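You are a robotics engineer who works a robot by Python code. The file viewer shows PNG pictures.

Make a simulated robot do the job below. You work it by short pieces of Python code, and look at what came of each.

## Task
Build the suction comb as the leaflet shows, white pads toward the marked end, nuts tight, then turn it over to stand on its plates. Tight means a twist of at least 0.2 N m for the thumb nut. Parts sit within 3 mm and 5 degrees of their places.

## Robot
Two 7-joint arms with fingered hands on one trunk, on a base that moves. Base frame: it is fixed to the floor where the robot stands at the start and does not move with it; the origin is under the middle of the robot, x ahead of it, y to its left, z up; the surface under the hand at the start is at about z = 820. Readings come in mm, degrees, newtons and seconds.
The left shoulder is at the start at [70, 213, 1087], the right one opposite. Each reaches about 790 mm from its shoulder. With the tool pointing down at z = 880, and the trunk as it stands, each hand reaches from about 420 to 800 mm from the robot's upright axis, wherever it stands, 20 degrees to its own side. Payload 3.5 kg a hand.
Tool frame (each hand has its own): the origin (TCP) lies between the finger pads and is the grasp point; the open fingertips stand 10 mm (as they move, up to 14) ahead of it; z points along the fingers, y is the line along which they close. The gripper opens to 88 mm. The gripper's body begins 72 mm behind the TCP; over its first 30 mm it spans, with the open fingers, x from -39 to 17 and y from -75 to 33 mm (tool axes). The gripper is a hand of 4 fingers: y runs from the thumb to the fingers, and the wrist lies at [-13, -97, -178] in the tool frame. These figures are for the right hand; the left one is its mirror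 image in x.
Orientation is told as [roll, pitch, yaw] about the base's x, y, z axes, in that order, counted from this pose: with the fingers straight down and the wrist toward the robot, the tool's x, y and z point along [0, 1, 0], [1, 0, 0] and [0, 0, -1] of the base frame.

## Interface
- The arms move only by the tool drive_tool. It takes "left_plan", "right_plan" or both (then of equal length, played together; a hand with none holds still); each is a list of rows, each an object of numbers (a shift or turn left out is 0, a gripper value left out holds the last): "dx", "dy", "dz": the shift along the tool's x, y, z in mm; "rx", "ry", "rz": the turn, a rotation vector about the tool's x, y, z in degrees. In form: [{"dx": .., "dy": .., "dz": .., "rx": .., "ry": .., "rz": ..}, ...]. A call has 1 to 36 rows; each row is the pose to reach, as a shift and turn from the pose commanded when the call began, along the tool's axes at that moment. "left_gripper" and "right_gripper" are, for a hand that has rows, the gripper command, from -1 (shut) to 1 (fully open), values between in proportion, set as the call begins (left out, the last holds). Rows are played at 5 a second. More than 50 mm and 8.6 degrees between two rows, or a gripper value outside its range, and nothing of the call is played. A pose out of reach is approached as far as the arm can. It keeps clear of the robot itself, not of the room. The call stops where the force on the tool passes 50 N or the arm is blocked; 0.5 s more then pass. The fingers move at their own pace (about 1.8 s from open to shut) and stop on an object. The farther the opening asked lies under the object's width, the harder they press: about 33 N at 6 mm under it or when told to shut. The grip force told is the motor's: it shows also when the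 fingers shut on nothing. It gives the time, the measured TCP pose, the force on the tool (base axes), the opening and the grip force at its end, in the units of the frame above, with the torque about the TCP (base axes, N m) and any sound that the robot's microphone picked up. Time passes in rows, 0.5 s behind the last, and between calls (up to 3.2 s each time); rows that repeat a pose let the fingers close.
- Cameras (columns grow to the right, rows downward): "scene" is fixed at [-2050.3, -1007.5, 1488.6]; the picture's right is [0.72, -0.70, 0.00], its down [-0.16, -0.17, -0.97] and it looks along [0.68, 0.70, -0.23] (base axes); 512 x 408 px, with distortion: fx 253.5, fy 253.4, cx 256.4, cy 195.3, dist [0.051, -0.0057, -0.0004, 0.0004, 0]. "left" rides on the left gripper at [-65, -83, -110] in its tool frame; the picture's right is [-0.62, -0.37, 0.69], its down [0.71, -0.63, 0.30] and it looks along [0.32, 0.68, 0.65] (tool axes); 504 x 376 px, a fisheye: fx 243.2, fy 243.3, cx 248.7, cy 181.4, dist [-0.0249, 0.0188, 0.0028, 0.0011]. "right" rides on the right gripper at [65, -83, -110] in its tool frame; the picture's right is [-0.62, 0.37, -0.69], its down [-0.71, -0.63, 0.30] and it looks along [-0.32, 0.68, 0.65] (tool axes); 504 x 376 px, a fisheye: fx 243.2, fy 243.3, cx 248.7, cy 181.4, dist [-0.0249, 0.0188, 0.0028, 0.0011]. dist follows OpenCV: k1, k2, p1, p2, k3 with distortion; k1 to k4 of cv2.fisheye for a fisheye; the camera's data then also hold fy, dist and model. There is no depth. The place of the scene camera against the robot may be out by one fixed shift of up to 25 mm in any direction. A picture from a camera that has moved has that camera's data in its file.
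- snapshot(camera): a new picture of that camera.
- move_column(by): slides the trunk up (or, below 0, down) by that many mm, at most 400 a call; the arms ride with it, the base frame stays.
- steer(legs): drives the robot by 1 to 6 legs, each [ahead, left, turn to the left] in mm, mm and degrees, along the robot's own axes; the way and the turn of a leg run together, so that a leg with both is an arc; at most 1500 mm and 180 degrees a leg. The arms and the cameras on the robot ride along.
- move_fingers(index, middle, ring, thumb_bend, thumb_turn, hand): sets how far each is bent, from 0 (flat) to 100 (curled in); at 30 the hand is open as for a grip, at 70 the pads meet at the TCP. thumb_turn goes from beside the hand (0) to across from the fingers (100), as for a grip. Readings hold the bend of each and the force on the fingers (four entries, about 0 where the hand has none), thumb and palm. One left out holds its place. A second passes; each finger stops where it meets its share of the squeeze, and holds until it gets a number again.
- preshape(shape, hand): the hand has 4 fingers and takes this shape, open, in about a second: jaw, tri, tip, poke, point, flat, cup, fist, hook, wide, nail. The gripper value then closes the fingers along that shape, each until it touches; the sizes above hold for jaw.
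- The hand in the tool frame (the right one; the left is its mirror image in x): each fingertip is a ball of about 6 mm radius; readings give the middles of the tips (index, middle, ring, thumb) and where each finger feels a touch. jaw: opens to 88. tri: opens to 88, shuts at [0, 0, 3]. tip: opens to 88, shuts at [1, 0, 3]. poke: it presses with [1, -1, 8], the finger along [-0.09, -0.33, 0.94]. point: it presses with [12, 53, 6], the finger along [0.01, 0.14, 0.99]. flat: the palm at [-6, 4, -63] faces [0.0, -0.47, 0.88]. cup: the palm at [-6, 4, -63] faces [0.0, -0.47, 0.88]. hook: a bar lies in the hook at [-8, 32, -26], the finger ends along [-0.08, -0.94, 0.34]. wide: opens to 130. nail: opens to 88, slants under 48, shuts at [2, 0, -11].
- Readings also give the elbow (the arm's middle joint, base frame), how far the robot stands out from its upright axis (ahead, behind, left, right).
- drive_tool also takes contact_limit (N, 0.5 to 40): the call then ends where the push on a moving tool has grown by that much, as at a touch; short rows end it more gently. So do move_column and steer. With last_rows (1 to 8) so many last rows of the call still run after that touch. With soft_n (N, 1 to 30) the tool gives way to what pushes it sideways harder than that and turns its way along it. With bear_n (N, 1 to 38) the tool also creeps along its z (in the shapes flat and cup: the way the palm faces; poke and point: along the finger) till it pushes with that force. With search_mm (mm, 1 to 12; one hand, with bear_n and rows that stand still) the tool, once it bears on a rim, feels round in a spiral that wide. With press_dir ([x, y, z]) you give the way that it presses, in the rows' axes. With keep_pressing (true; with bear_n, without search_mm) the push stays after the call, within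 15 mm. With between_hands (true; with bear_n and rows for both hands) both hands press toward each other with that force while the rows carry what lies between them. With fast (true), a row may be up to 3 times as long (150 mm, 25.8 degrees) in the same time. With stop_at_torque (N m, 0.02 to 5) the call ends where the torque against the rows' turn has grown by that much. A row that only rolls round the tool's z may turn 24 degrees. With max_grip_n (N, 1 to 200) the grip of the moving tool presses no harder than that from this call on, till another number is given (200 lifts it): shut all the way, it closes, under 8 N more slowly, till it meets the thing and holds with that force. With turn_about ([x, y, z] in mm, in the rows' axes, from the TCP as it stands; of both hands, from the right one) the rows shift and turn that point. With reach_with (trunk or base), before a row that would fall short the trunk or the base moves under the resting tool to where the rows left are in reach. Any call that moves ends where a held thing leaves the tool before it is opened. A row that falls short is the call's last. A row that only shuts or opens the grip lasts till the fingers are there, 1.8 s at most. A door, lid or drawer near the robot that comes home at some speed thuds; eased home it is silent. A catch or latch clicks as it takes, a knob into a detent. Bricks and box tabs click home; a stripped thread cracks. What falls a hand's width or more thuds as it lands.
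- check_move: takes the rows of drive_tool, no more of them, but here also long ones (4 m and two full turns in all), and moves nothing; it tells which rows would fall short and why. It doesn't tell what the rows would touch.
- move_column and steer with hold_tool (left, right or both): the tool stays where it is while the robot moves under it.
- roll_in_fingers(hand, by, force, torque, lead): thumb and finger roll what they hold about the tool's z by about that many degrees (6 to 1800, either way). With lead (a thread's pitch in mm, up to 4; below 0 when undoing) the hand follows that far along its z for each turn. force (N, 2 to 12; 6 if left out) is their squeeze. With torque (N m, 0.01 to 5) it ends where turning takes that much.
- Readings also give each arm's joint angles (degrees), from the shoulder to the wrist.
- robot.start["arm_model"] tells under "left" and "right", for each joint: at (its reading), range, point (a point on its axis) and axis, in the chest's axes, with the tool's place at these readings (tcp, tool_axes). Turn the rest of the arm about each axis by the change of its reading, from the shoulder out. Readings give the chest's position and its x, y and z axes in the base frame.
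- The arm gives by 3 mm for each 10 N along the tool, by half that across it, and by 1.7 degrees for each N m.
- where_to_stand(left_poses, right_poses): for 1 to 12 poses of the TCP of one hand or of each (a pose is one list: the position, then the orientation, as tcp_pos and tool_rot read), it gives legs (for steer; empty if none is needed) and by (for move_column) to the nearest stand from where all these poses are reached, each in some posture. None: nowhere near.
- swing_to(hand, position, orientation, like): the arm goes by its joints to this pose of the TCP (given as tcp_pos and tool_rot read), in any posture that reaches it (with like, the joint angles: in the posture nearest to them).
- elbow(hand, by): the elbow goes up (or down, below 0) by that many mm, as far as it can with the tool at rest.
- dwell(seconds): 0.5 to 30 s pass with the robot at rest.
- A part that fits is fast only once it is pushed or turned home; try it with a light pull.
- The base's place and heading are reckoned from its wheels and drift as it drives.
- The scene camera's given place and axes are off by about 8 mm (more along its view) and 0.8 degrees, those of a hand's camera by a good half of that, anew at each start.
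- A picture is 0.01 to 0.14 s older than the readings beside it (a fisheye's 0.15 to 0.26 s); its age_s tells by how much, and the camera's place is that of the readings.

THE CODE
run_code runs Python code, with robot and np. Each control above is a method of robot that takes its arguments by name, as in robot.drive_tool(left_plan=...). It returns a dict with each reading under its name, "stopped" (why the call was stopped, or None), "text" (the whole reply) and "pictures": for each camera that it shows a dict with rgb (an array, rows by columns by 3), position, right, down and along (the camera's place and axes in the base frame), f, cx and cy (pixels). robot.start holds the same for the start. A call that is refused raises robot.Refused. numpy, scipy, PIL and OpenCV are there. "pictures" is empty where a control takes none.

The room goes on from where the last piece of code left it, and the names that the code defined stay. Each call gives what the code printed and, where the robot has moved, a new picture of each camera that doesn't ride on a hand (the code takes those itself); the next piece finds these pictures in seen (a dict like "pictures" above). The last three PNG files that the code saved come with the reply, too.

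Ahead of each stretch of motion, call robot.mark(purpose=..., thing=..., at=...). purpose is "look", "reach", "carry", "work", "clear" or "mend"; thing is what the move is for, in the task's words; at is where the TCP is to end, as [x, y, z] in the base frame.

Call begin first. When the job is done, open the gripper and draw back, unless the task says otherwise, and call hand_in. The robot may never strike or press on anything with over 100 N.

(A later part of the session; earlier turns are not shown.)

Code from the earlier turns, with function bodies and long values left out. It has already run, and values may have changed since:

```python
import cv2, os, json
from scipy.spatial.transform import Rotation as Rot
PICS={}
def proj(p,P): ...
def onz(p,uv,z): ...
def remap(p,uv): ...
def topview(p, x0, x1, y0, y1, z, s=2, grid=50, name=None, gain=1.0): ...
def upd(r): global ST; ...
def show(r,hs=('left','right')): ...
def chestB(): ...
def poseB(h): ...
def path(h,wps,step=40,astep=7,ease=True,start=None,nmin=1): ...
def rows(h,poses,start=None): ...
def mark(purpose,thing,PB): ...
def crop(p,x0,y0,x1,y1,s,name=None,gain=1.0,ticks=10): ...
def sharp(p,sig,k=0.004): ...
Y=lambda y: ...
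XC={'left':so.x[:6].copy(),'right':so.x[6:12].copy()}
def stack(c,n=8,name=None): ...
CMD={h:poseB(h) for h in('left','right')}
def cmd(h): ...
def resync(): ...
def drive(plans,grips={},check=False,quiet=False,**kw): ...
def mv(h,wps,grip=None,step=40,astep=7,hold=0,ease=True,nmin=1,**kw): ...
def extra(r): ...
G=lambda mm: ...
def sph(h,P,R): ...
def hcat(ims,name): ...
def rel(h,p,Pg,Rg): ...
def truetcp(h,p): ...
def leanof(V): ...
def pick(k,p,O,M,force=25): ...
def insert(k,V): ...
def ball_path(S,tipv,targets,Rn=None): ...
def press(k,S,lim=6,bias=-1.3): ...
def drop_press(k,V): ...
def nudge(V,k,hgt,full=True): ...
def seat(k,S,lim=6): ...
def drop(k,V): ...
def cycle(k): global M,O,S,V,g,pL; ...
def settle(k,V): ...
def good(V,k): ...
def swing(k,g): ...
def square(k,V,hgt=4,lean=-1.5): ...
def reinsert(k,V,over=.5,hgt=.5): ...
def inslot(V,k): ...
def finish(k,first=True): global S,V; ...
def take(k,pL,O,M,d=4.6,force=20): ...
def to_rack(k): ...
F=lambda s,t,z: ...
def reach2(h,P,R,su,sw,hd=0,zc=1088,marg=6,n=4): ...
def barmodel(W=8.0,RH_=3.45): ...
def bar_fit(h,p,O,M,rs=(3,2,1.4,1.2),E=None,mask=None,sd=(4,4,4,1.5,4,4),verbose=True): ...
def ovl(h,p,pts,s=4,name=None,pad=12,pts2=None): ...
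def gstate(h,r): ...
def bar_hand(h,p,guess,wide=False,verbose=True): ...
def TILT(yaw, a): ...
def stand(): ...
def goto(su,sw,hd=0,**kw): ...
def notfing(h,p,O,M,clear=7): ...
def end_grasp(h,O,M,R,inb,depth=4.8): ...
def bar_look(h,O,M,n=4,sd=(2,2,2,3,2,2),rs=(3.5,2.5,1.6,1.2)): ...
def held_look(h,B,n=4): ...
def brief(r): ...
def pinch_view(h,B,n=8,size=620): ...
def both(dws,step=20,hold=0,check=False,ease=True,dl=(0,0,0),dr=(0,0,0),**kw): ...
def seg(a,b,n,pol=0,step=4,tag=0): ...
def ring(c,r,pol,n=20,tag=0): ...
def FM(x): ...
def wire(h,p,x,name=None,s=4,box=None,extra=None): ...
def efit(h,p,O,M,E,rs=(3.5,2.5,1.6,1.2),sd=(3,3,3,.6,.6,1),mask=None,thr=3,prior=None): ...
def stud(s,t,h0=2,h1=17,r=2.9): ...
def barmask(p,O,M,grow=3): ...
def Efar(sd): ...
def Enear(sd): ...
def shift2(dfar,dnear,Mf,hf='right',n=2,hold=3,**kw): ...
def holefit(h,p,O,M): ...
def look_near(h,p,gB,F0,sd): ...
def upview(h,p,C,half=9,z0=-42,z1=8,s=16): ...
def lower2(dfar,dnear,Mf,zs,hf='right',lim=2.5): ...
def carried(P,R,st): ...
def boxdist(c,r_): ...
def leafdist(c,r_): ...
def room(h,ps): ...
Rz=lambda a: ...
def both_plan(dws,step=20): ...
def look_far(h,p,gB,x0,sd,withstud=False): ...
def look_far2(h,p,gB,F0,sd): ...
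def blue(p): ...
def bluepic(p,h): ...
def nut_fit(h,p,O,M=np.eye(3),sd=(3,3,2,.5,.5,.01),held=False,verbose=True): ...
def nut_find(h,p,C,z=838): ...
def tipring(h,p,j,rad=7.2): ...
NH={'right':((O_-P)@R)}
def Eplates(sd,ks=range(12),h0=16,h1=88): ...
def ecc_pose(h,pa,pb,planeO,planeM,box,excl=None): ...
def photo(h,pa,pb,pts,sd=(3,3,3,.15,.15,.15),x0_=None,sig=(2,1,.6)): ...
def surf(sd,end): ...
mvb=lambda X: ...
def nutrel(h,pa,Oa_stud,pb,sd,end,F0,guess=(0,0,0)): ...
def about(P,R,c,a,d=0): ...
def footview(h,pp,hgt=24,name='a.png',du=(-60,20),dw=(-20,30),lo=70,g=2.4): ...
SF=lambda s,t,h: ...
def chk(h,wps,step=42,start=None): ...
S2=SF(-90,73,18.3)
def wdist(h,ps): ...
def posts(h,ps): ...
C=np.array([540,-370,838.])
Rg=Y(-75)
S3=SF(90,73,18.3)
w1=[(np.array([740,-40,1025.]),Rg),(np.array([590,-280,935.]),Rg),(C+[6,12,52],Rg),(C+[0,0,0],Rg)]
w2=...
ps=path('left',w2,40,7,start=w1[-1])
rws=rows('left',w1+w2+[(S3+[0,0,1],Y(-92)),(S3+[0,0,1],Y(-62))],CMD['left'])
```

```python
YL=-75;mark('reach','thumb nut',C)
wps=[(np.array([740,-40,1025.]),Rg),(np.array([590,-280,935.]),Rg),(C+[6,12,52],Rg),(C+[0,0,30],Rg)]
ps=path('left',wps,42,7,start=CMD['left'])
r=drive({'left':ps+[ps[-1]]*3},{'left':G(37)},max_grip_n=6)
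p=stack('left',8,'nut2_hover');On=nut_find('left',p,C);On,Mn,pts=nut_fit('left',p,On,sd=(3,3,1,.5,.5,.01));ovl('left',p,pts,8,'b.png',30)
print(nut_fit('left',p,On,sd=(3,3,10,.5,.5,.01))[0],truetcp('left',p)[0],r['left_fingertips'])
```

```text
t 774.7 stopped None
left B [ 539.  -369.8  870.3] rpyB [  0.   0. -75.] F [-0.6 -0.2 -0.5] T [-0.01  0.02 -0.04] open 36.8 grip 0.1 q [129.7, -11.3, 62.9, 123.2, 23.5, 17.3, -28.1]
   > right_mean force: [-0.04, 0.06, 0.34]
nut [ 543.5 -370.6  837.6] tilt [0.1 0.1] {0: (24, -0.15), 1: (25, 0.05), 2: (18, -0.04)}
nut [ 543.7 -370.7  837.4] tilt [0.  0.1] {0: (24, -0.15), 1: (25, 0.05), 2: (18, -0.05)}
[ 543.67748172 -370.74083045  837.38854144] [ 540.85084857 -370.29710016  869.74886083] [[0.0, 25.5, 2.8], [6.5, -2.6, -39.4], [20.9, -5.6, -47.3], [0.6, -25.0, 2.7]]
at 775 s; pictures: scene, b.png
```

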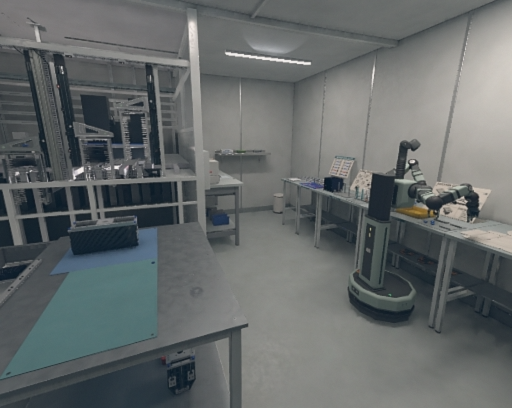

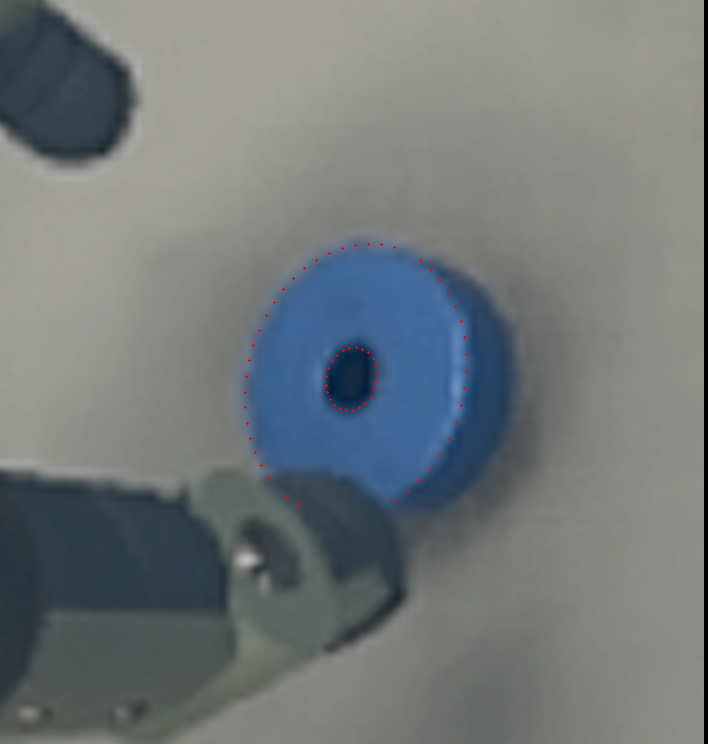

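```python
Pg,Rg2=rel('left',p,np.array([543.4,-370.5,837.7-1.5]),Rg)
r=mv('left',[(Pg+[0,0,14],Rg2),(Pg,Rg2)],step=11,hold=3,contact_limit=5)
p=stack('left',6)
P,R=truetcp('left',p);O_,M_,pts=nut_fit('left',p,P+R@np.array([0,0,-1.5]),sd=(3,3,1,.5,.5,.01));print('in tool',((O_-P)@R).round(1));ovl('left',p,pts,8,'b.png',30,pts2=np.vstack([tipring('left',p,0,4.5),tipring('left',p,3,4.5)]))
```

```text
t 776.9 stopped None
left B [ 544.1 -371.2  834.3] rpyB [  0.   0. -75.] F [ 0.9  0.2 -0.1] T [ 0.    0.   -0.03] open 36.8 grip 0.0 q [124.6, -14.1, 58.3, 121.1, 21.1, 21.5, -31.3]
   > left_mean force: [-0.16, 0.38, 0.19]
   > right_mean force: [-0.36, 0.17, 0.08]
nut [ 542.7 -370.7  835.6] tilt [-0.2  0.2] {0: (24, -0.35), 1: (28, 0.07), 2: (18, -0.07)}
in tool [-0.9 -0.4 -0.9]
at 777 s; pictures: scene, b.png
```

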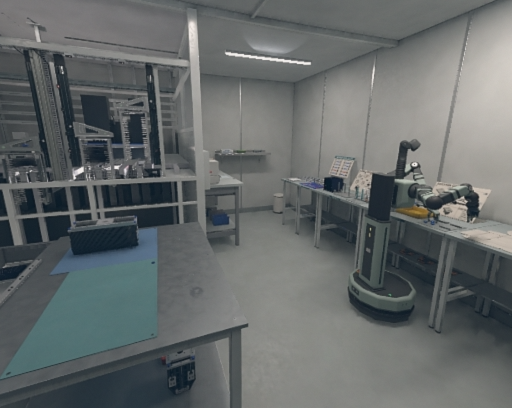

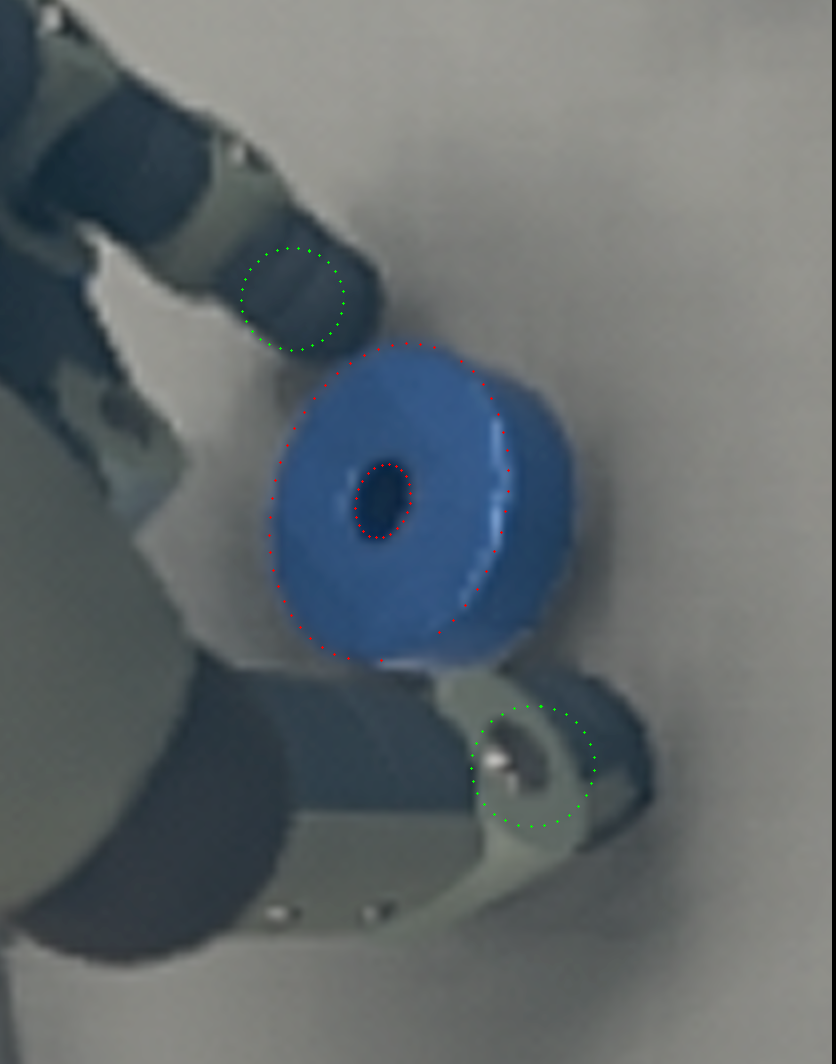

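```python
def toolview(h,p,zt,half=34,s=10):
    """the tool plane z=zt, mirrored for the left hand"""
    P,R=truetcp(h,p);sg=-1 if h=='left' else 1
    X,Y_=np.meshgrid(np.arange(half,-half,-1/s),np.arange(half+6,-half-6,-1/s));Q=np.stack([sg*X,Y_,np.full_like(X,zt)],-1)@R.T+P
    im=np.ascontiguousarray(np.clip(remap(sharp(p,.7 if h=='right' else .4),proj(p,Q)).astype(float)*1.5,0,255).astype(np.uint8))
    for x in range(-30,31,5):
        for y in range(-35,36,5): cv2.circle(im,(int((half-x)*s),int((half+6-y)*s)),2 if x==0 else 1,(255,0,0),-1)
    return im
hcat([toolview('right',PICS['nut1_hover'],3),toolview('left',p,3)],'a.png');print(XC)
```

```text
{'left': array([-0.59433124, -3.99210753,  1.08582027, -0.3224153 ,  0.01803371,  0.43967308]), 'right': array([-0.96117873, -0.35040969, -3.05713623,  0.03479597,  0.14246274,  0.12914178])}
at 777 s; pictures: a.png
```

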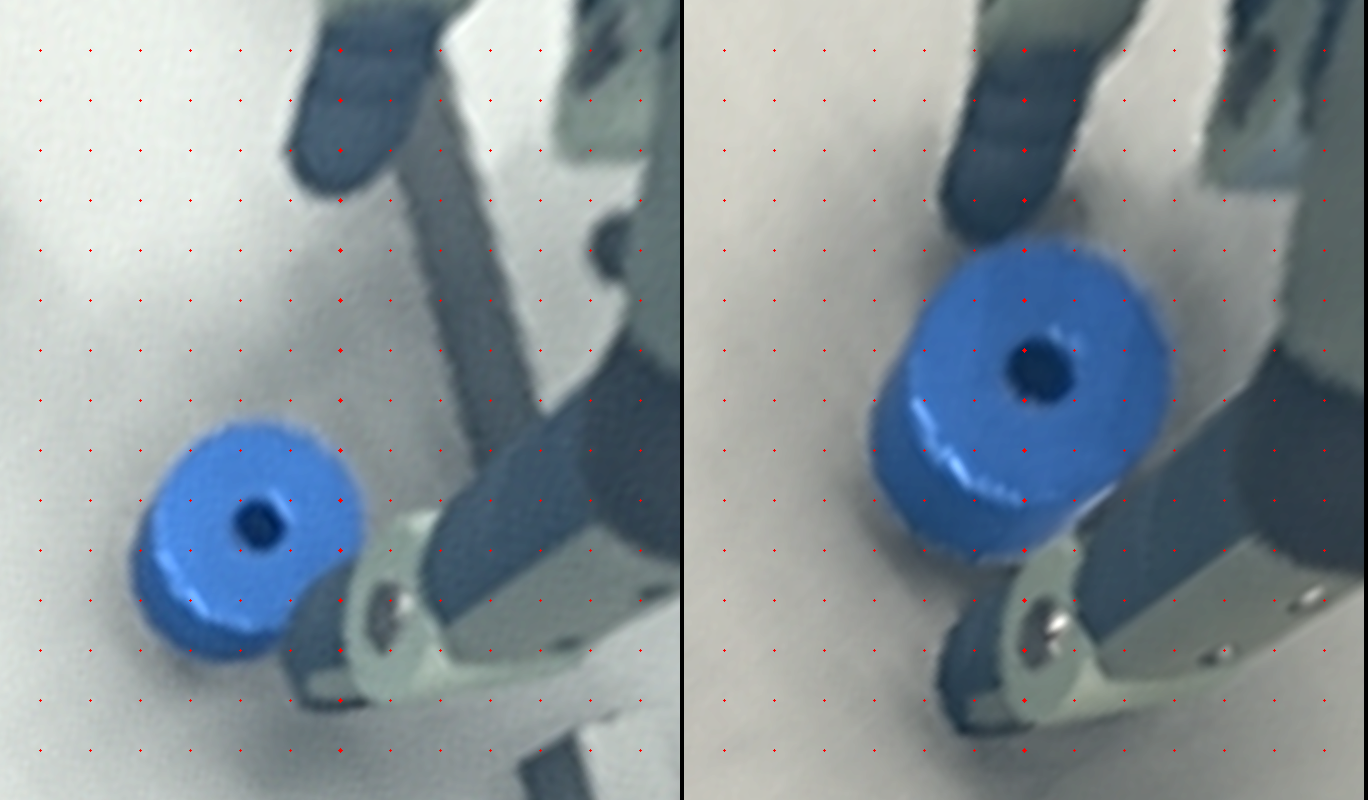

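```python
Pc,Rc=cmd('left')
r=drive({'left':[(Pc,Rc)]*5},{'left':G(14)},max_grip_n=6);gstate('left',r)
p=stack('left',6)
P,R=truetcp('left',p);O_,M_,pts=nut_fit('left',p,P+R@np.array([-.8,-.5,-.9]),held=True,sd=(3,3,.5,3,3,.01));print('in tool',((O_-P)@R).round(1),(R.T@M_[:,2]).round(3));NH['left']=(O_-P)@R
hcat([toolview('right',PICS['nut1_over'],3),toolview('left',p,3)],'a.png')
```

```text
t 778.9 stopped None
left B [ 544.1 -371.2  834.3] rpyB [  0.   0. -75.] F [ 0.9 -1.2 -0.6] T [ 0.    0.   -0.02] open 20.1 grip 5.9 q [124.6, -14.1, 58.3, 121.1, 21.1, 21.5, -31.3]
   > left_touch: [[0.3, 13.0, 3.2], -, -, [1.0, -11.2, 1.5]]
None 5.9 [5.3, 0.1, 0.1, 0.0, 5.5, 0.0] touch [[0.3, 13.0, 3.2], None, None, [1.0, -11.2, 1.5]] tips [[-0.3, 17.0, 2.9], [7.0, -1.7, -49.2], [20.4, -5.6, -53.7], [-0.2, -15.5, 2.0]] [-0.17, -0.2, 0.15] [ 0.    0.   -0.02] 778.9
nut [ 543.2 -372.2  835.8] tilt [ 1.1 -0.2] {0: (24, -0.14), 1: (10, 0.12), 2: (8, -0.08)}
in tool [-0.7  1.1 -1.1] [ 0.017  0.01  -1.   ]
at 779 s; pictures: scene, a.png
```

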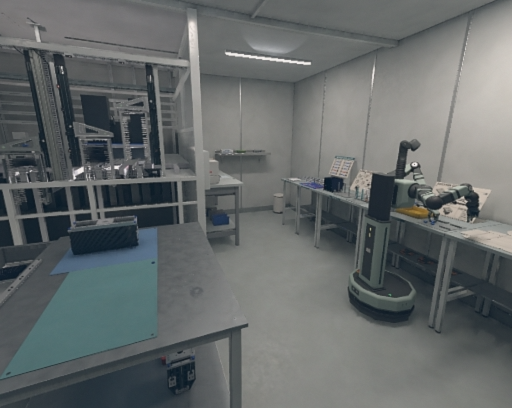

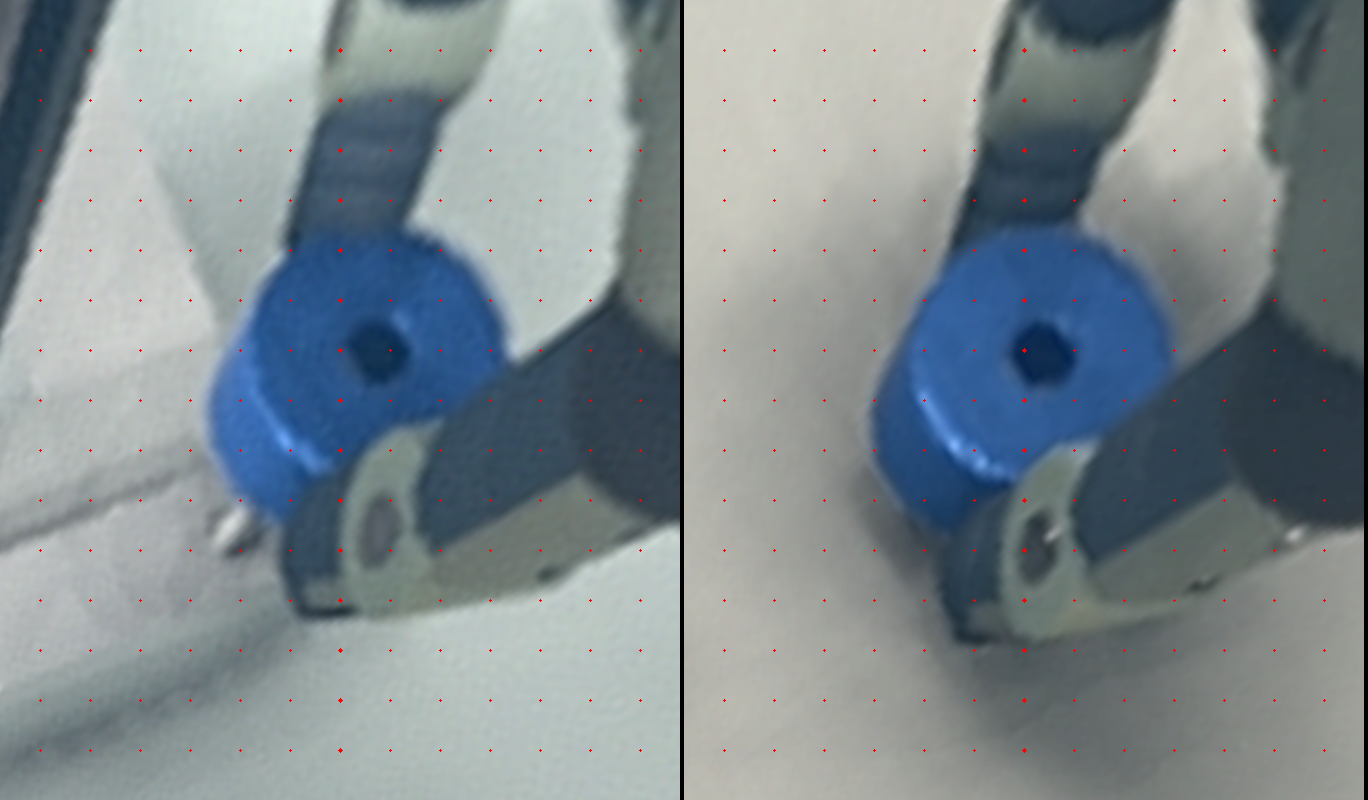

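```python
Pc,Rc=cmd('left');Rg=Y(-75);S3=np.array([863.0,182.3,859.5])
w2=[(Pc+[0,0,25],Rc),(Pc+[12,25,75],Rg),(np.array([680,-130,1012.]),Rg),(np.array([785,25,1028.]),Rg),(np.array([865,140,1020.]),Rg),(np.array([873,187,960.]),Rg),(S3+[1,1,40],Rg),(S3+[0,0,31],Rg)]
ps=[(Pc+[0,0,6],Rc)]+path('left',w2,40,7,start=CMD['left']);print(room('left',ps)[0])
mark('carry','thumb nut',S3+[0,0,13])
if drive({'left':ps},check=True): r=drive({'left':ps+[ps[-1]]*3});gstate('left',r)
p=stack('left',8,'nut2_over')
P,R=truetcp('left',p);O_,M_,pts=nut_fit('left',p,P+R@NH['left'],held=True,sd=(3,3,.3,3,3,.01));print('in tool',((O_-P)@R).round(1),(R.T@M_[:,2]).round(3))
hcat([crop(sharp(p,.45),130,60,503,330,3,gain=1.3,ticks=20)],'a.png')
im,r_=upview('left',p,O_,half=16,z0=-55,s=14);hcat([im],'b.png');print(r_)
```

```text
[324 326 327 316 291 267 243 219 196 179 154 132 108  84  59  40  28  27  36  31  37  29  24  21]
every row is in reach
t 784.3 stopped None
left B [862.9 182.5 890. ] rpyB [  0.   0. -75.] F [-0.6 -0.3  0.5] T [-0.01 -0.01 -0.02] open 20.3 grip 6.5 q [116.9, 47.4, 22.2, 52.7, 11.3, -69.3, -111.7]
   > left_mean force: [-0.02, -0.05, -0.41]
   > left_touch: [[0.0, 12.9, 3.4], -, -, [0.6, -10.5, 2.6]]
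None 6.5 [5.1, 0.1, 0.1, 0.1, 5.3, 0.1] touch [[0.0, 12.9, 3.4], None, None, [0.6, -10.5, 2.6]] tips [[-0.7, 15.7, 3.3], [7.0, -1.7, -49.2], [21.6, -5.0, -54.6], [-0.2, -15.5, 2.0]] [-0.02, -0.05, -0.41] [-0.01 -0.01 -0.02] 784.3
nut [864.2 183.  890.5] tilt [ 1.1 -1.5] {0: (24, -0.19), 1: (12, 0.17), 2: (3, -0.54)}
in tool [-0.4  1.2 -1.1] [ 0.012  0.032 -0.999]
[-0.61598897 -0.78775478  0.        ]
at 784 s; pictures: scene, a.png, b.png
```

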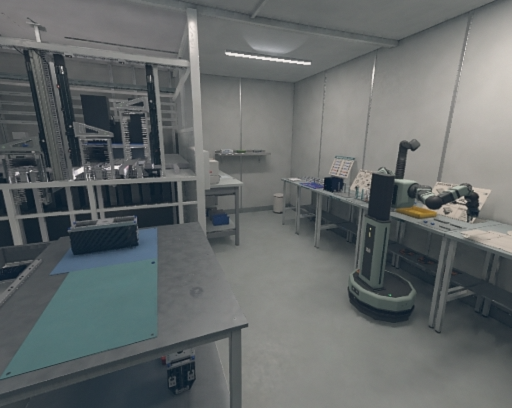

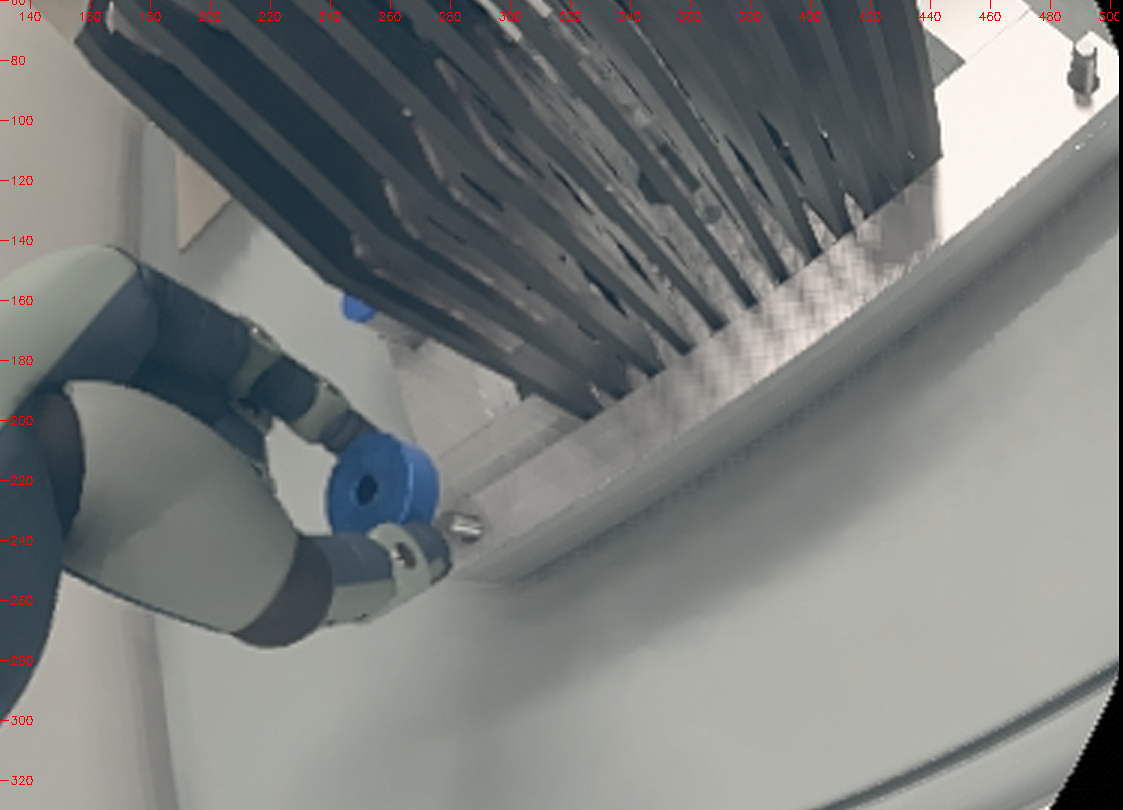

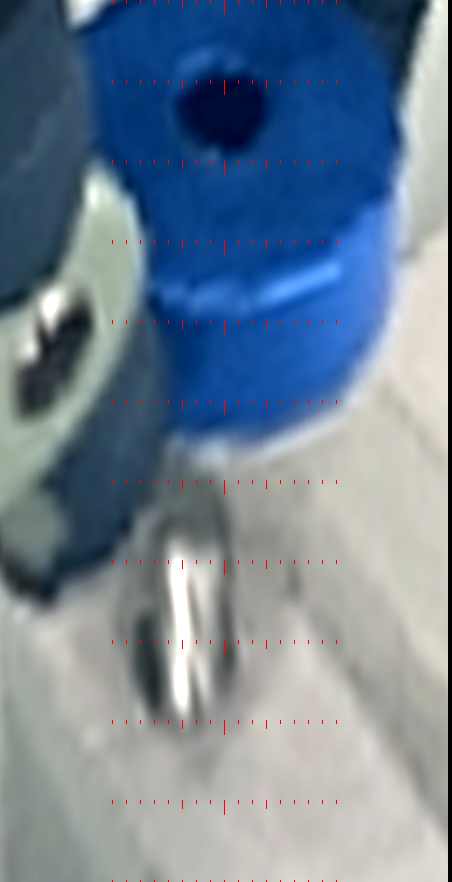

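```python
ps_=sharp(p,.4)
hcat([crop(ps_,268,220,300,252,22,gain=1.2,ticks=4),crop(ps_,476,66,504,98,22,ticks=4)],'a.png')
```

```text
at 784 s; pictures: a.png
```

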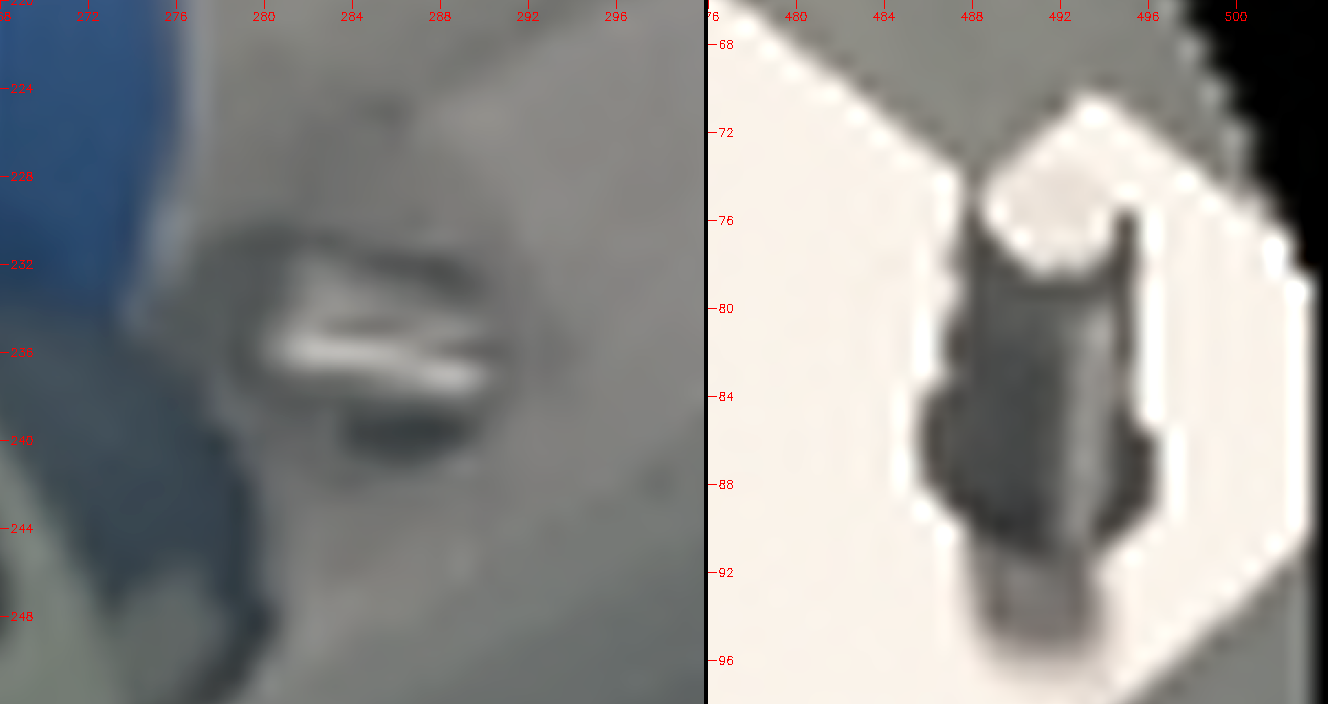

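```python
from scipy.optimize import brentq
for nm,a,b in(('tip',(278.2,234.0),(491.7,75.6)),('hole',(286.3,235.8),(491.1,86.5))):
    z=brentq(lambda z:np.linalg.norm(onz(p,np.array(a),z)-onz(p,np.array(b),z))-180,830,900);A,B=onz(p,np.array(a),z),onz(p,np.array(b),z);print(nm,A.round(1),B.round(1),'nut-',(O_-A).round(1),np.degrees(np.arctan2(*(A-B)[[1,0]])).round(2))
for z in(858,860,862): print(z,(O_-onz(p,np.array((278.2,234.0)),z)).round(1))
sd=1;E=Eplates(sd,h1=70)+seg((-55,65*sd,8),(55,65*sd,8),(0,sd,0),1,4,1)+seg((-100,81*sd,8),(-55,81*sd,8),(0,sd,0),-1,4,2)
Of,Mf=FM([774.5,107.5,1.3,841.5])
for it in range(2):
    Of,Mf,pf,res=efit('left',p,Of,Mf,E,sd=(3,3,3,.3,.3,.8),rs=(2.5,2,1.6,1.2),thr=1.5);print(Of.round(1),np.degrees(Rot.from_matrix(Mf).as_rotvec()).round(2),res,'stud tip',(Of+Mf@[90,73,18.3]).round(1))
ovl('left',p,pf,4,'a.png',10,pts2=np.array(ring((90,73,18.3),2.75,0,12)+ring((-90,73,18.3),2.75,0,12))[:,:3]@Mf.T+Of)
```

```text
tip [865.1 185.6 863.5] [685.2 181.2 863.5] nut- [-0.9 -2.6 27. ] 1.42
hole [865.3 185.3 853.3] [685.3 181.6 853.3] nut- [-1.1 -2.3 37.2] 1.2
858 [-4.5  0.  32.5]
860 [-3.2 -0.9 30.5]
862 [-1.9 -1.9 28.5]
[776.3 108.9 835.9] [ 3.28 -1.33  1.95] {1: (26, 0.03), 2: (9, -0.1), 10: (33, 0.07), 11: (51, 0.01)} stud tip [863.3 183.7 860.5]
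[775.6 108.2 835. ] [ 3.05 -0.97  1.67] {1: (26, -0.0), 2: (9, -0.03), 10: (36, 0.08), 11: (52, 0.03)} stud tip [863.1 182.7 858.7]
at 784 s; pictures: a.png
```

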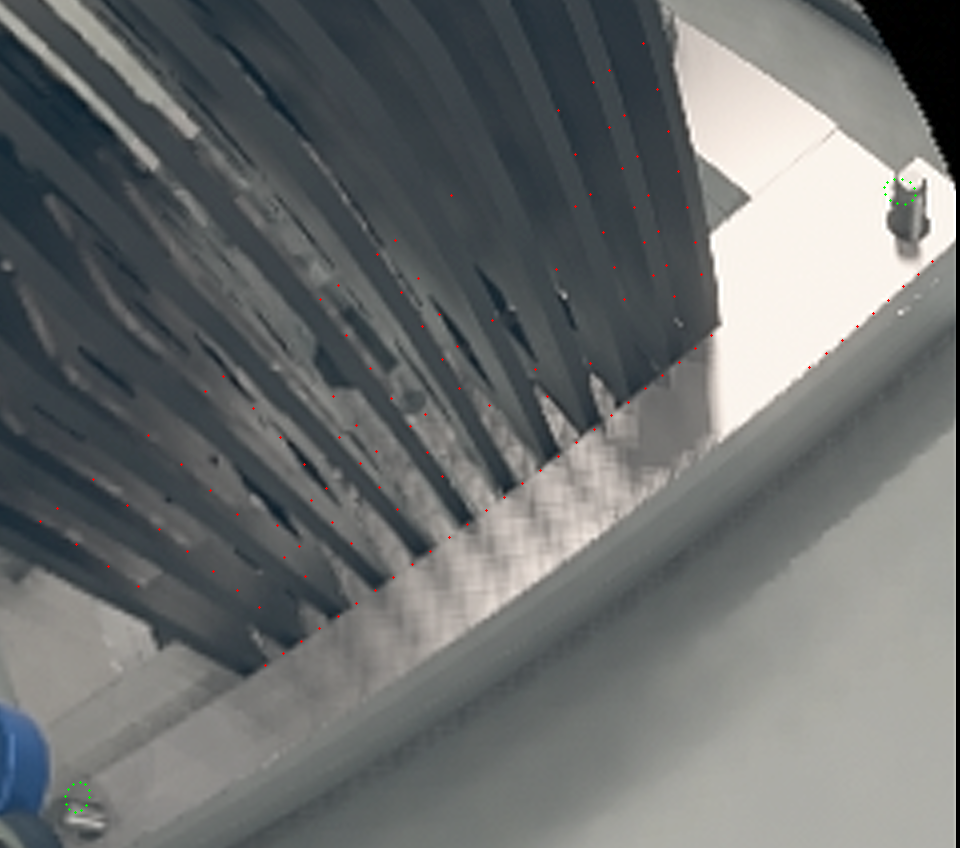

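```python
def frame_from(A,B,sd):  # far and near stud tips
    a=np.arctan2(A[1]-B[1],A[0]-B[0]);M=Rot.from_euler('z',a).as_matrix();return (A+B)/2-M@np.array([0,73*sd,18.3]),M
z=863.5;A,B=onz(p,np.array((278.2,234.0)),z),onz(p,np.array((491.7,75.6)),z);F2=frame_from(A,B,1);pA2=p;SB2=A-[0,0,10.3]
Pc,Rc=cmd('left');d=np.array([1.05,2.45,0])
ps=[(Pc+d+[0,0,-z],Rc) for z in(3,7,10,11.5,12.5,13.5,14.5,15.5,17,18.5,20,21)]
r=drive({'left':ps},contact_limit=2.2);gstate('left',r)
p2=stack('left',8);d=nutrel('left',pA2,SB2,p2,1,0,F2)
```

```text
t 787.1 stopped stopped in row 11 (left hand): the force on the tool changed by as much as was asked; the commanded pose now lies on the row's line, as far along as the tool got
left B [864.3 185.6 874.9] rpyB [  0.   0. -75.] F [-0.2  0.5  0. ] T [0.   0.02 0.03] open 18.4 grip 6.4 q [113.8, 47.5, 23.3, 51.1, 9.7, -69.0, -111.6]
   > left_touch: [[-0.2, 12.3, 2.9], -, -, [0.0, -11.8, 3.5]]
stopped in row 11 (left hand): the force on the tool changed by as much as was asked; the commanded pose now lies on the row's line, as far along as the tool got 6.4 [5.5, 0.0, 0.0, 0.1, 5.6, 0.1] touch [[-0.2, 12.3, 2.9], None, None, [0.0, -11.8, 3.5]] tips [[-0.7, 15.7, 3.3], [7.0, -1.7, -49.2], [20.8, -3.0, -55.2], [0.5, -15.9, 2.5]] None [0.   0.02 0.03] 787.1
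shift [-0.42 -1.21 -1.23 -0.53  0.01  0.08] nut - stud base [-0.67  1.08 23.32] tilt [-0.3 -0.4] in tool [-0.9  0.4 -1.2]
at 787 s; pictures: scene
```

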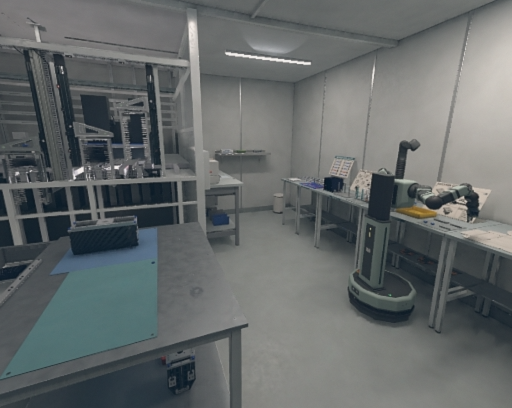

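```python
def footview2(h,pp,O,zb,du=(-60,20),dw=(-30,20),lo=70,g=2.2):
    im=topview(sharp(pp,.7 if h=='right' else .45),O[0]+du[0],O[0]+du[1],O[1]+dw[0],O[1]+dw[1],zb,10,0);im=np.ascontiguousarray(np.clip((im.astype(float)-lo)*g,0,255).astype(np.uint8))
    for y in np.arange(du[0],du[1],4.):
        for d_ in(-8,0,8): cv2.circle(im,(int(round((dw[1]-d_-y*np.tan(np.radians(1.3)))*10)),int((du[1]-y)*10)),1,(255,0,0),-1)
    for x_ in range(0,im.shape[1],10):
        for y in (0,-20,-40): cv2.circle(im,(x_,(du[1]-y)*10),1,(255,0,0),-1)
    return im
P2,R2=truetcp('left',p2);O2,M2,pts=nut_fit('left',p2,P2+R2@NH['left'],held=True,sd=(3,3,.3,3,3,.01))
hcat([footview2('left',pA2,SB2,SB2[2],dw=(-40,20)),footview2('left',p2,O2,O2[2]-23.3,dw=(-40,20))],'a.png')
hcat([crop(sharp(pA2,.4),225,190,305,265,8,gain=1.3),crop(sharp(p2,.4),225,190,305,265,8,gain=1.3)],'b.png')
```

```text
nut [864.  185.3 875.2] tilt [-0.3 -0.4] {0: (24, -0.24), 1: (12, 0.12), 2: (4, -0.23)}
at 787 s; pictures: a.png, b.png
```

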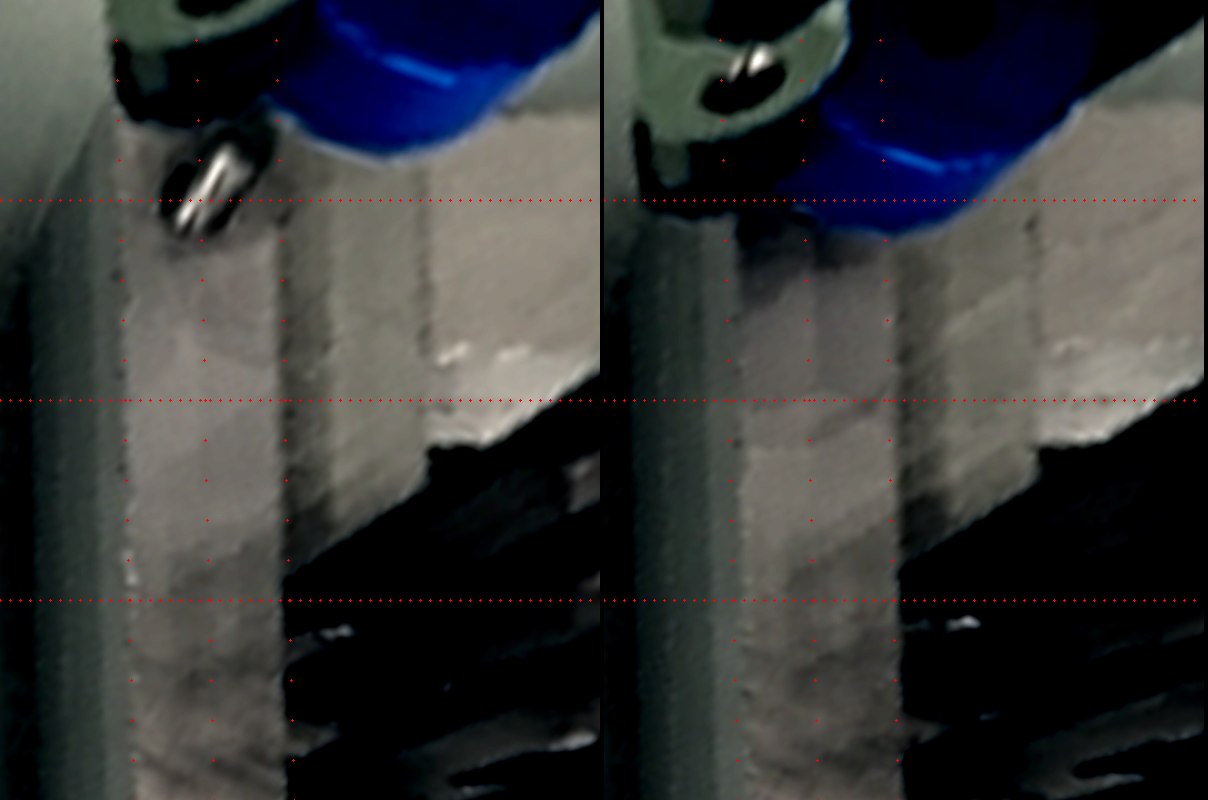

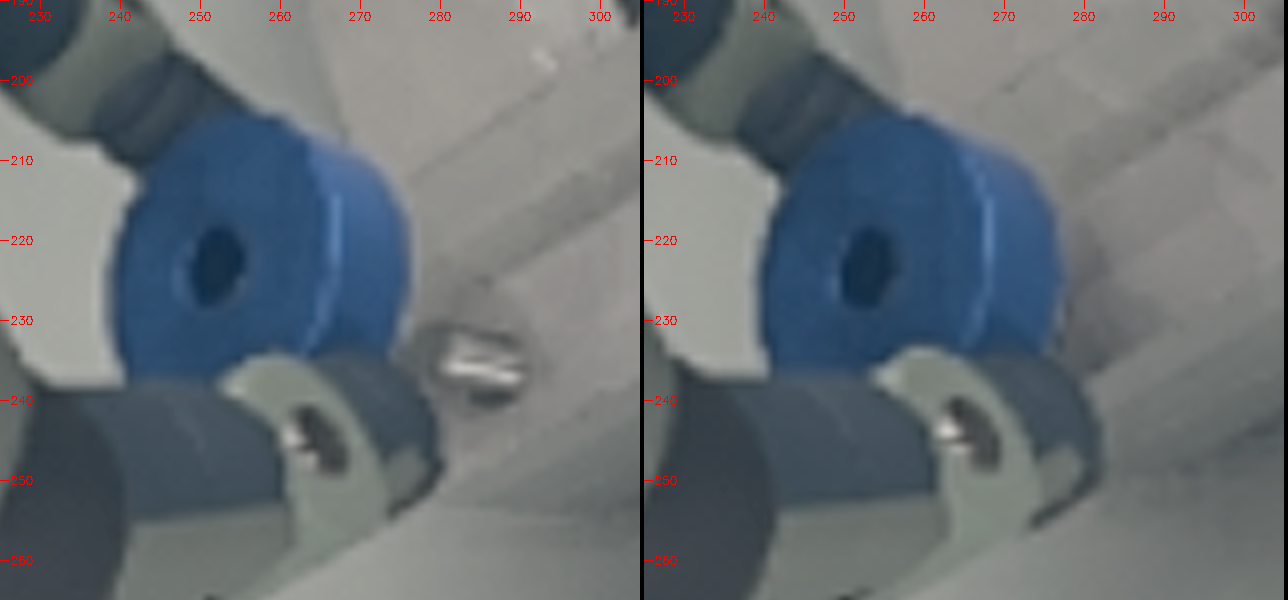

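```python
Pc,Rc=cmd('left');mark('work','thumb nut',Pc+[1,-1.5,-7]);d=np.array([1.2,-1.7,0])
r=drive({'left':[(Pc+d*y,Rc) for y in(0,0,.2,.4,.6,.8,1,1,1,1)]},bear_n=2.0);gstate('left',r)
p3=stack('left',8);d=nutrel('left',pA2,SB2,p3,1,0,F2)
```

```text
t 789.2 stopped None
left B [865.1 184.2 874. ] rpyB [  0.   0. -75.] F [-1.1  0.5  1.4] T [-0.01 -0.   -0.02] open 18.5 grip 6.2 q [113.5, 47.3, 23.6, 51.0, 9.6, -68.9, -111.3]
   > left_mean force: [-0.51, 0.65, 1.82]
   > left_touch: [[0.1, 12.5, 3.5], -, -, [-0.2, -11.5, 2.9]]
   > right_mean force: [0.38, -0.22, 0.33]
None 6.2 [4.9, 0.0, 0.0, 0.1, 5.6, 0.0] touch [[0.1, 12.5, 3.5], None, None, [-0.2, -11.5, 2.9]] tips [[-0.7, 15.7, 3.3], [7.0, -1.7, -49.2], [20.8, -3.0, -55.2], [0.5, -15.9, 2.5]] [-0.51, 0.65, 1.82] [-0.01 -0.   -0.02] 789.2
shift [-0.83 -1.74 -1.93 -0.47  0.13  0.11] nut - stud base [-0.03 -0.64 22.7 ] tilt [-2.7 -0.2] in tool [-1.   0.3 -1.2]
at 789 s; pictures: scene
```

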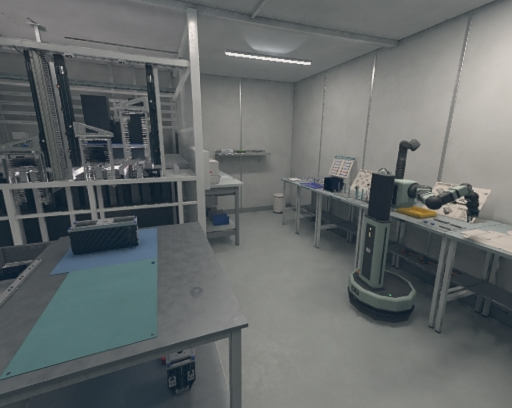

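```python
def spiral(h,turn,rmax=1.4,n=24,turns=2.6,c=(0,0,0),bear=1.6,r0=.3):
    Pc,Rc=cmd(h);ps=[]
    for j in range(n):
        f=(j+1)/n;rad=r0+(rmax-r0)*min(f/.8,1) if f<=.87 else rmax*max(0,(1-f)/.13-.3);a=2*np.pi*turns*f/.87
        ps.append(about(Pc,Rc,Pc,turn*f,np.array([rad*np.cos(a),rad*np.sin(a),0])+np.array(c)*min(1,3*f)))
    r=drive({h:ps},bear_n=bear);gstate(h,r);print('sank',round(Pc[2]-poseB(h)[0][2],1));return r
r=spiral('left',11,c=(.3,0,0))
p3=stack('left',8);d=nutrel('left',pA2,SB2,p3,1,0,F2)
```

```text
t 794.2 stopped None
left B [866.4 183.1 864.9] rpyB [ -0.1  -0.1 -64.1] F [ 1.  -1.2  1.7] T [ 0.    0.   -0.01] open 20.9 grip 5.8 q [117.2, 51.2, 24.5, 59.1, 12.9, -57.7, -105.6]
   > left_touch: [[0.2, 13.0, 2.8], -, -, [1.0, -10.5, 2.2]]
None 5.8 [6.0, 0.0, 0.1, 0.1, 5.3, 0.1] touch [[0.2, 13.0, 2.8], None, None, [1.0, -10.5, 2.2]] tips [[-0.7, 15.7, 3.3], [7.0, -1.7, -49.2], [20.8, -3.0, -55.2], [0.9, -16.2, 2.3]] None [ 0.    0.   -0.01] 794.2
sank 9.1
shift [-0.48 -2.25 -0.91 -0.31 -0.12  0.71] nut - stud base [ 2.47 -2.15 14.06] tilt [-0.6 -1. ] in tool [ 0.1  1.1 -1.3]
at 794 s; pictures: scene
```

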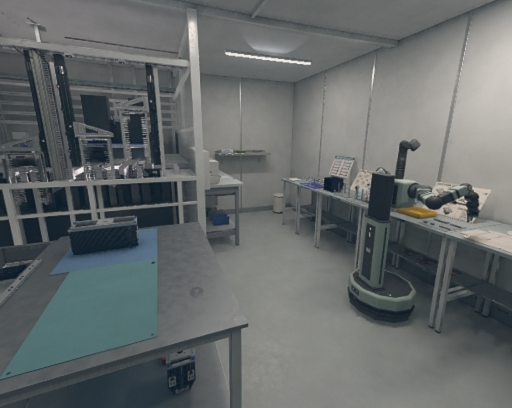

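```python
mark('work','thumb nut',cmd('left')[0]-[0,0,3])
r=upd(robot.roll_in_fingers(hand='left',by=1180,force=7,torque=0.1,lead=1.0));resync();show(r,('left',));extra(r);gstate('left',r)
p4=stack('left',8);d=nutrel('left',pA2,SB2,p4,1,0,F2)
hcat([crop(sharp(p4,.4),200,170,330,285,6,gain=1.3,ticks=20)],'a.png')
```

```text
t 853.5 stopped None
left B [865.4 183.3 863.2] rpyB [ -0.1  -0.1 -64.2] F [ 0.6 -0.9 -0.1] T [-0.02  0.03 -0.02] open 20.7 grip 0.0 q [116.7, 51.3, 24.6, 59.0, 12.6, -57.5, -105.7]
   > fingers rolled: 1136.0
   > strokes: 30
None 0.0 [0.0, 0.1, 0.0, 0.0, 0.0, 0.0] touch None tips [[-8.6, 17.9, 3.4], [6.6, -1.8, -43.7], [21.3, -5.2, -49.3], [9.7, -17.6, 3.4]] None [-0.02  0.03 -0.02] 853.5
shift [-1.15 -2.54  0.51 -0.08 -0.12  0.09] nut - stud base [ 2.29 -2.08 10.4 ] tilt [-0.7 -1.5] in tool [ 0.1  1.9 -1.4]
at 854 s; pictures: scene, a.png
```

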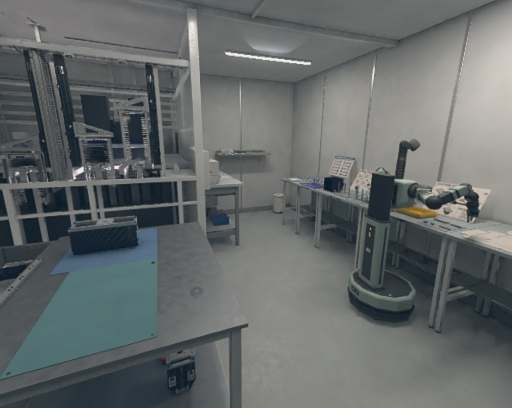

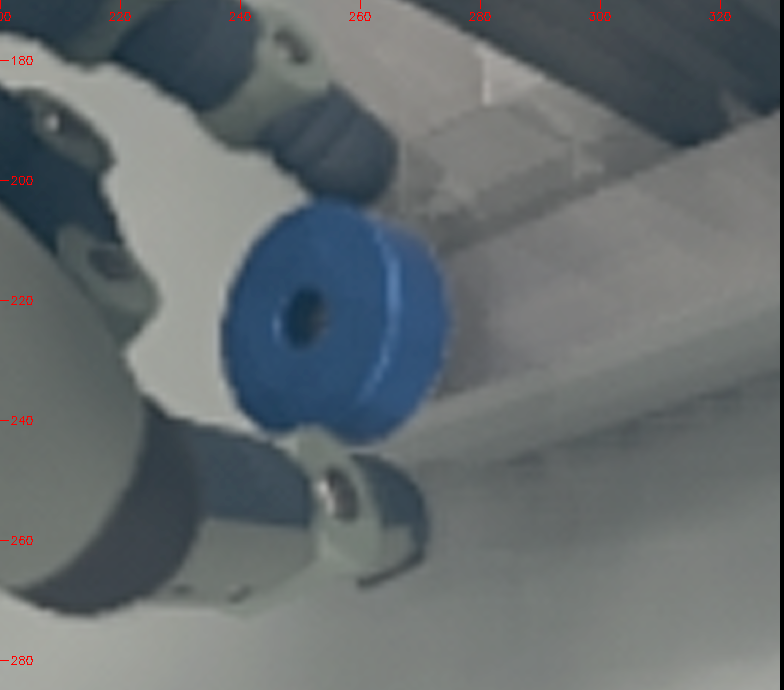

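```python
r=upd(robot.roll_in_fingers(hand='left',by=720,force=7,torque=0.1,lead=1.0));resync();show(r,('left',));extra(r);gstate('left',r)
p4=stack('left',8);d=nutrel('left',pA2,SB2,p4,1,0,F2)
```

```text
t 891.2 stopped the grip shut on nothing
left B [864.7 186.2 869.2] rpyB [-1.5 -0.8 55.8] F [ 0.8 -1.3 -0.4] T [-0.    0.03 -0.02] open 0.0 grip 9.4 q [122.7, 40.7, 34.9, 87.1, 65.3, 11.5, 12.4]
   > fingers rolled: 264.0
   > strokes: 8
the grip shut on nothing 9.4 [0.0, 0.0, 0.0, 0.0, 0.0, 0.0] touch None tips [[-1.7, 0.3, 1.8], [6.6, -3.5, -40.0], [21.0, -6.2, -46.5], [6.0, -0.6, 1.4]] [0.0, -0.14, 0.0] [-0.    0.03 -0.02] 891.2
shift [-54.95  38.21 -56.77  -0.    18.04   0.01] nut - stud base [ 71.18 -39.86  93.42] tilt [ 0.3 -1. ] in tool [-3.   1.4 -1. ]
at 892 s; pictures: scene
```

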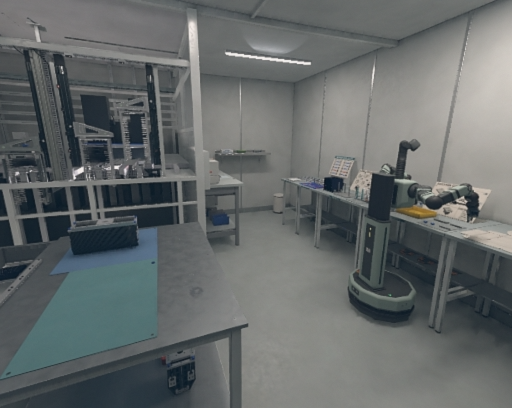

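```python
print(r['text'])
hcat([crop(sharp(p4,.4),0,0,503,375,2.4,gain=1.3,ticks=0)],'a.png')
ps_=stack('scene',8);hcat([crop(ps_,330,140,500,260,6,ticks=0)],'b.png')
pr=stack('right',6);hcat([crop(sharp(pr,.7),0,0,503,375,2,ticks=0)],'c.png')
```

```text
time_s: 891.2
left_tcp_pos: [870.7, -155.9, 869.2]
left_tool_rot: [-1.5, -0.8, 33.5]
left_wrist_force: [0.2, -1.5, -0.4]
left_mean force: [0.0, -0.14, 0.0]
left_torque: [0.01, 0.03, -0.02]
left_opening: 0.0
left_finger_force: 9.4
left_shape: tip
left_bend: [71.0, 93.0, 95.0, 70.0, 100.0]
left_finger forces: [0.0, 0.0, 0.0, 0.0, 0.0, 0.0]
left_fingertips: [[-1.7, 0.3, 1.8], [6.6, -3.5, -40.0], [21.0, -6.2, -46.5], [6.0, -0.6, 1.4]]
left_joint angles: [122.7, 40.7, 34.9, 87.1, 65.3, 11.5, 12.4]
left_elbow: [612.4, -64.7, 1203.1]
right_tcp_pos: [181.4, -784.5, 943.8]
right_tool_rot: [0.1, -0.1, -9.5]
right_wrist_force: [-0.4, 0.1, 0.9]
right_mean force: [0.06, 0.13, -0.04]
right_torque: [-0.01, 0.01, 0.0]
right_opening: 36.0
right_finger_force: 0.0
right_shape: tip
right_bend: [53.0, 93.0, 95.0, 53.0, 100.0]
right_finger forces: [0.0, 0.0, 0.0, 0.1, 0.0, 0.1]
right_fingertips: [[0.1, 24.1, 4.8], [-7.0, -3.3, -40.2], [-21.0, -5.9, -47.2], [0.1, -24.5, 2.2]]
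right_joint angles: [95.6, 132.1, 111.5, 132.3, 73.9, -24.0, -98.4]
right_elbow: [-121.3, -633.0, 1089.6]
trunk travel left (down, up): [-659.0, 181.0]
robot x, y, heading: [185.3, -281.9, -27.6]
stands out: [582.0, 265.0, 474.0, 532.0]
chest position: [184.1, -284.0, 1095.6]
chest axes: [[0.8866, -0.4625, -0.0017], [0.4625, 0.8866, 0.0005], [0.0013, -0.0012, 1.0]]
fingers rolled: 264.0
strokes: 8
stopped: the grip shut on nothing
at 896 s; pictures: a.png, b.png, c.png
```

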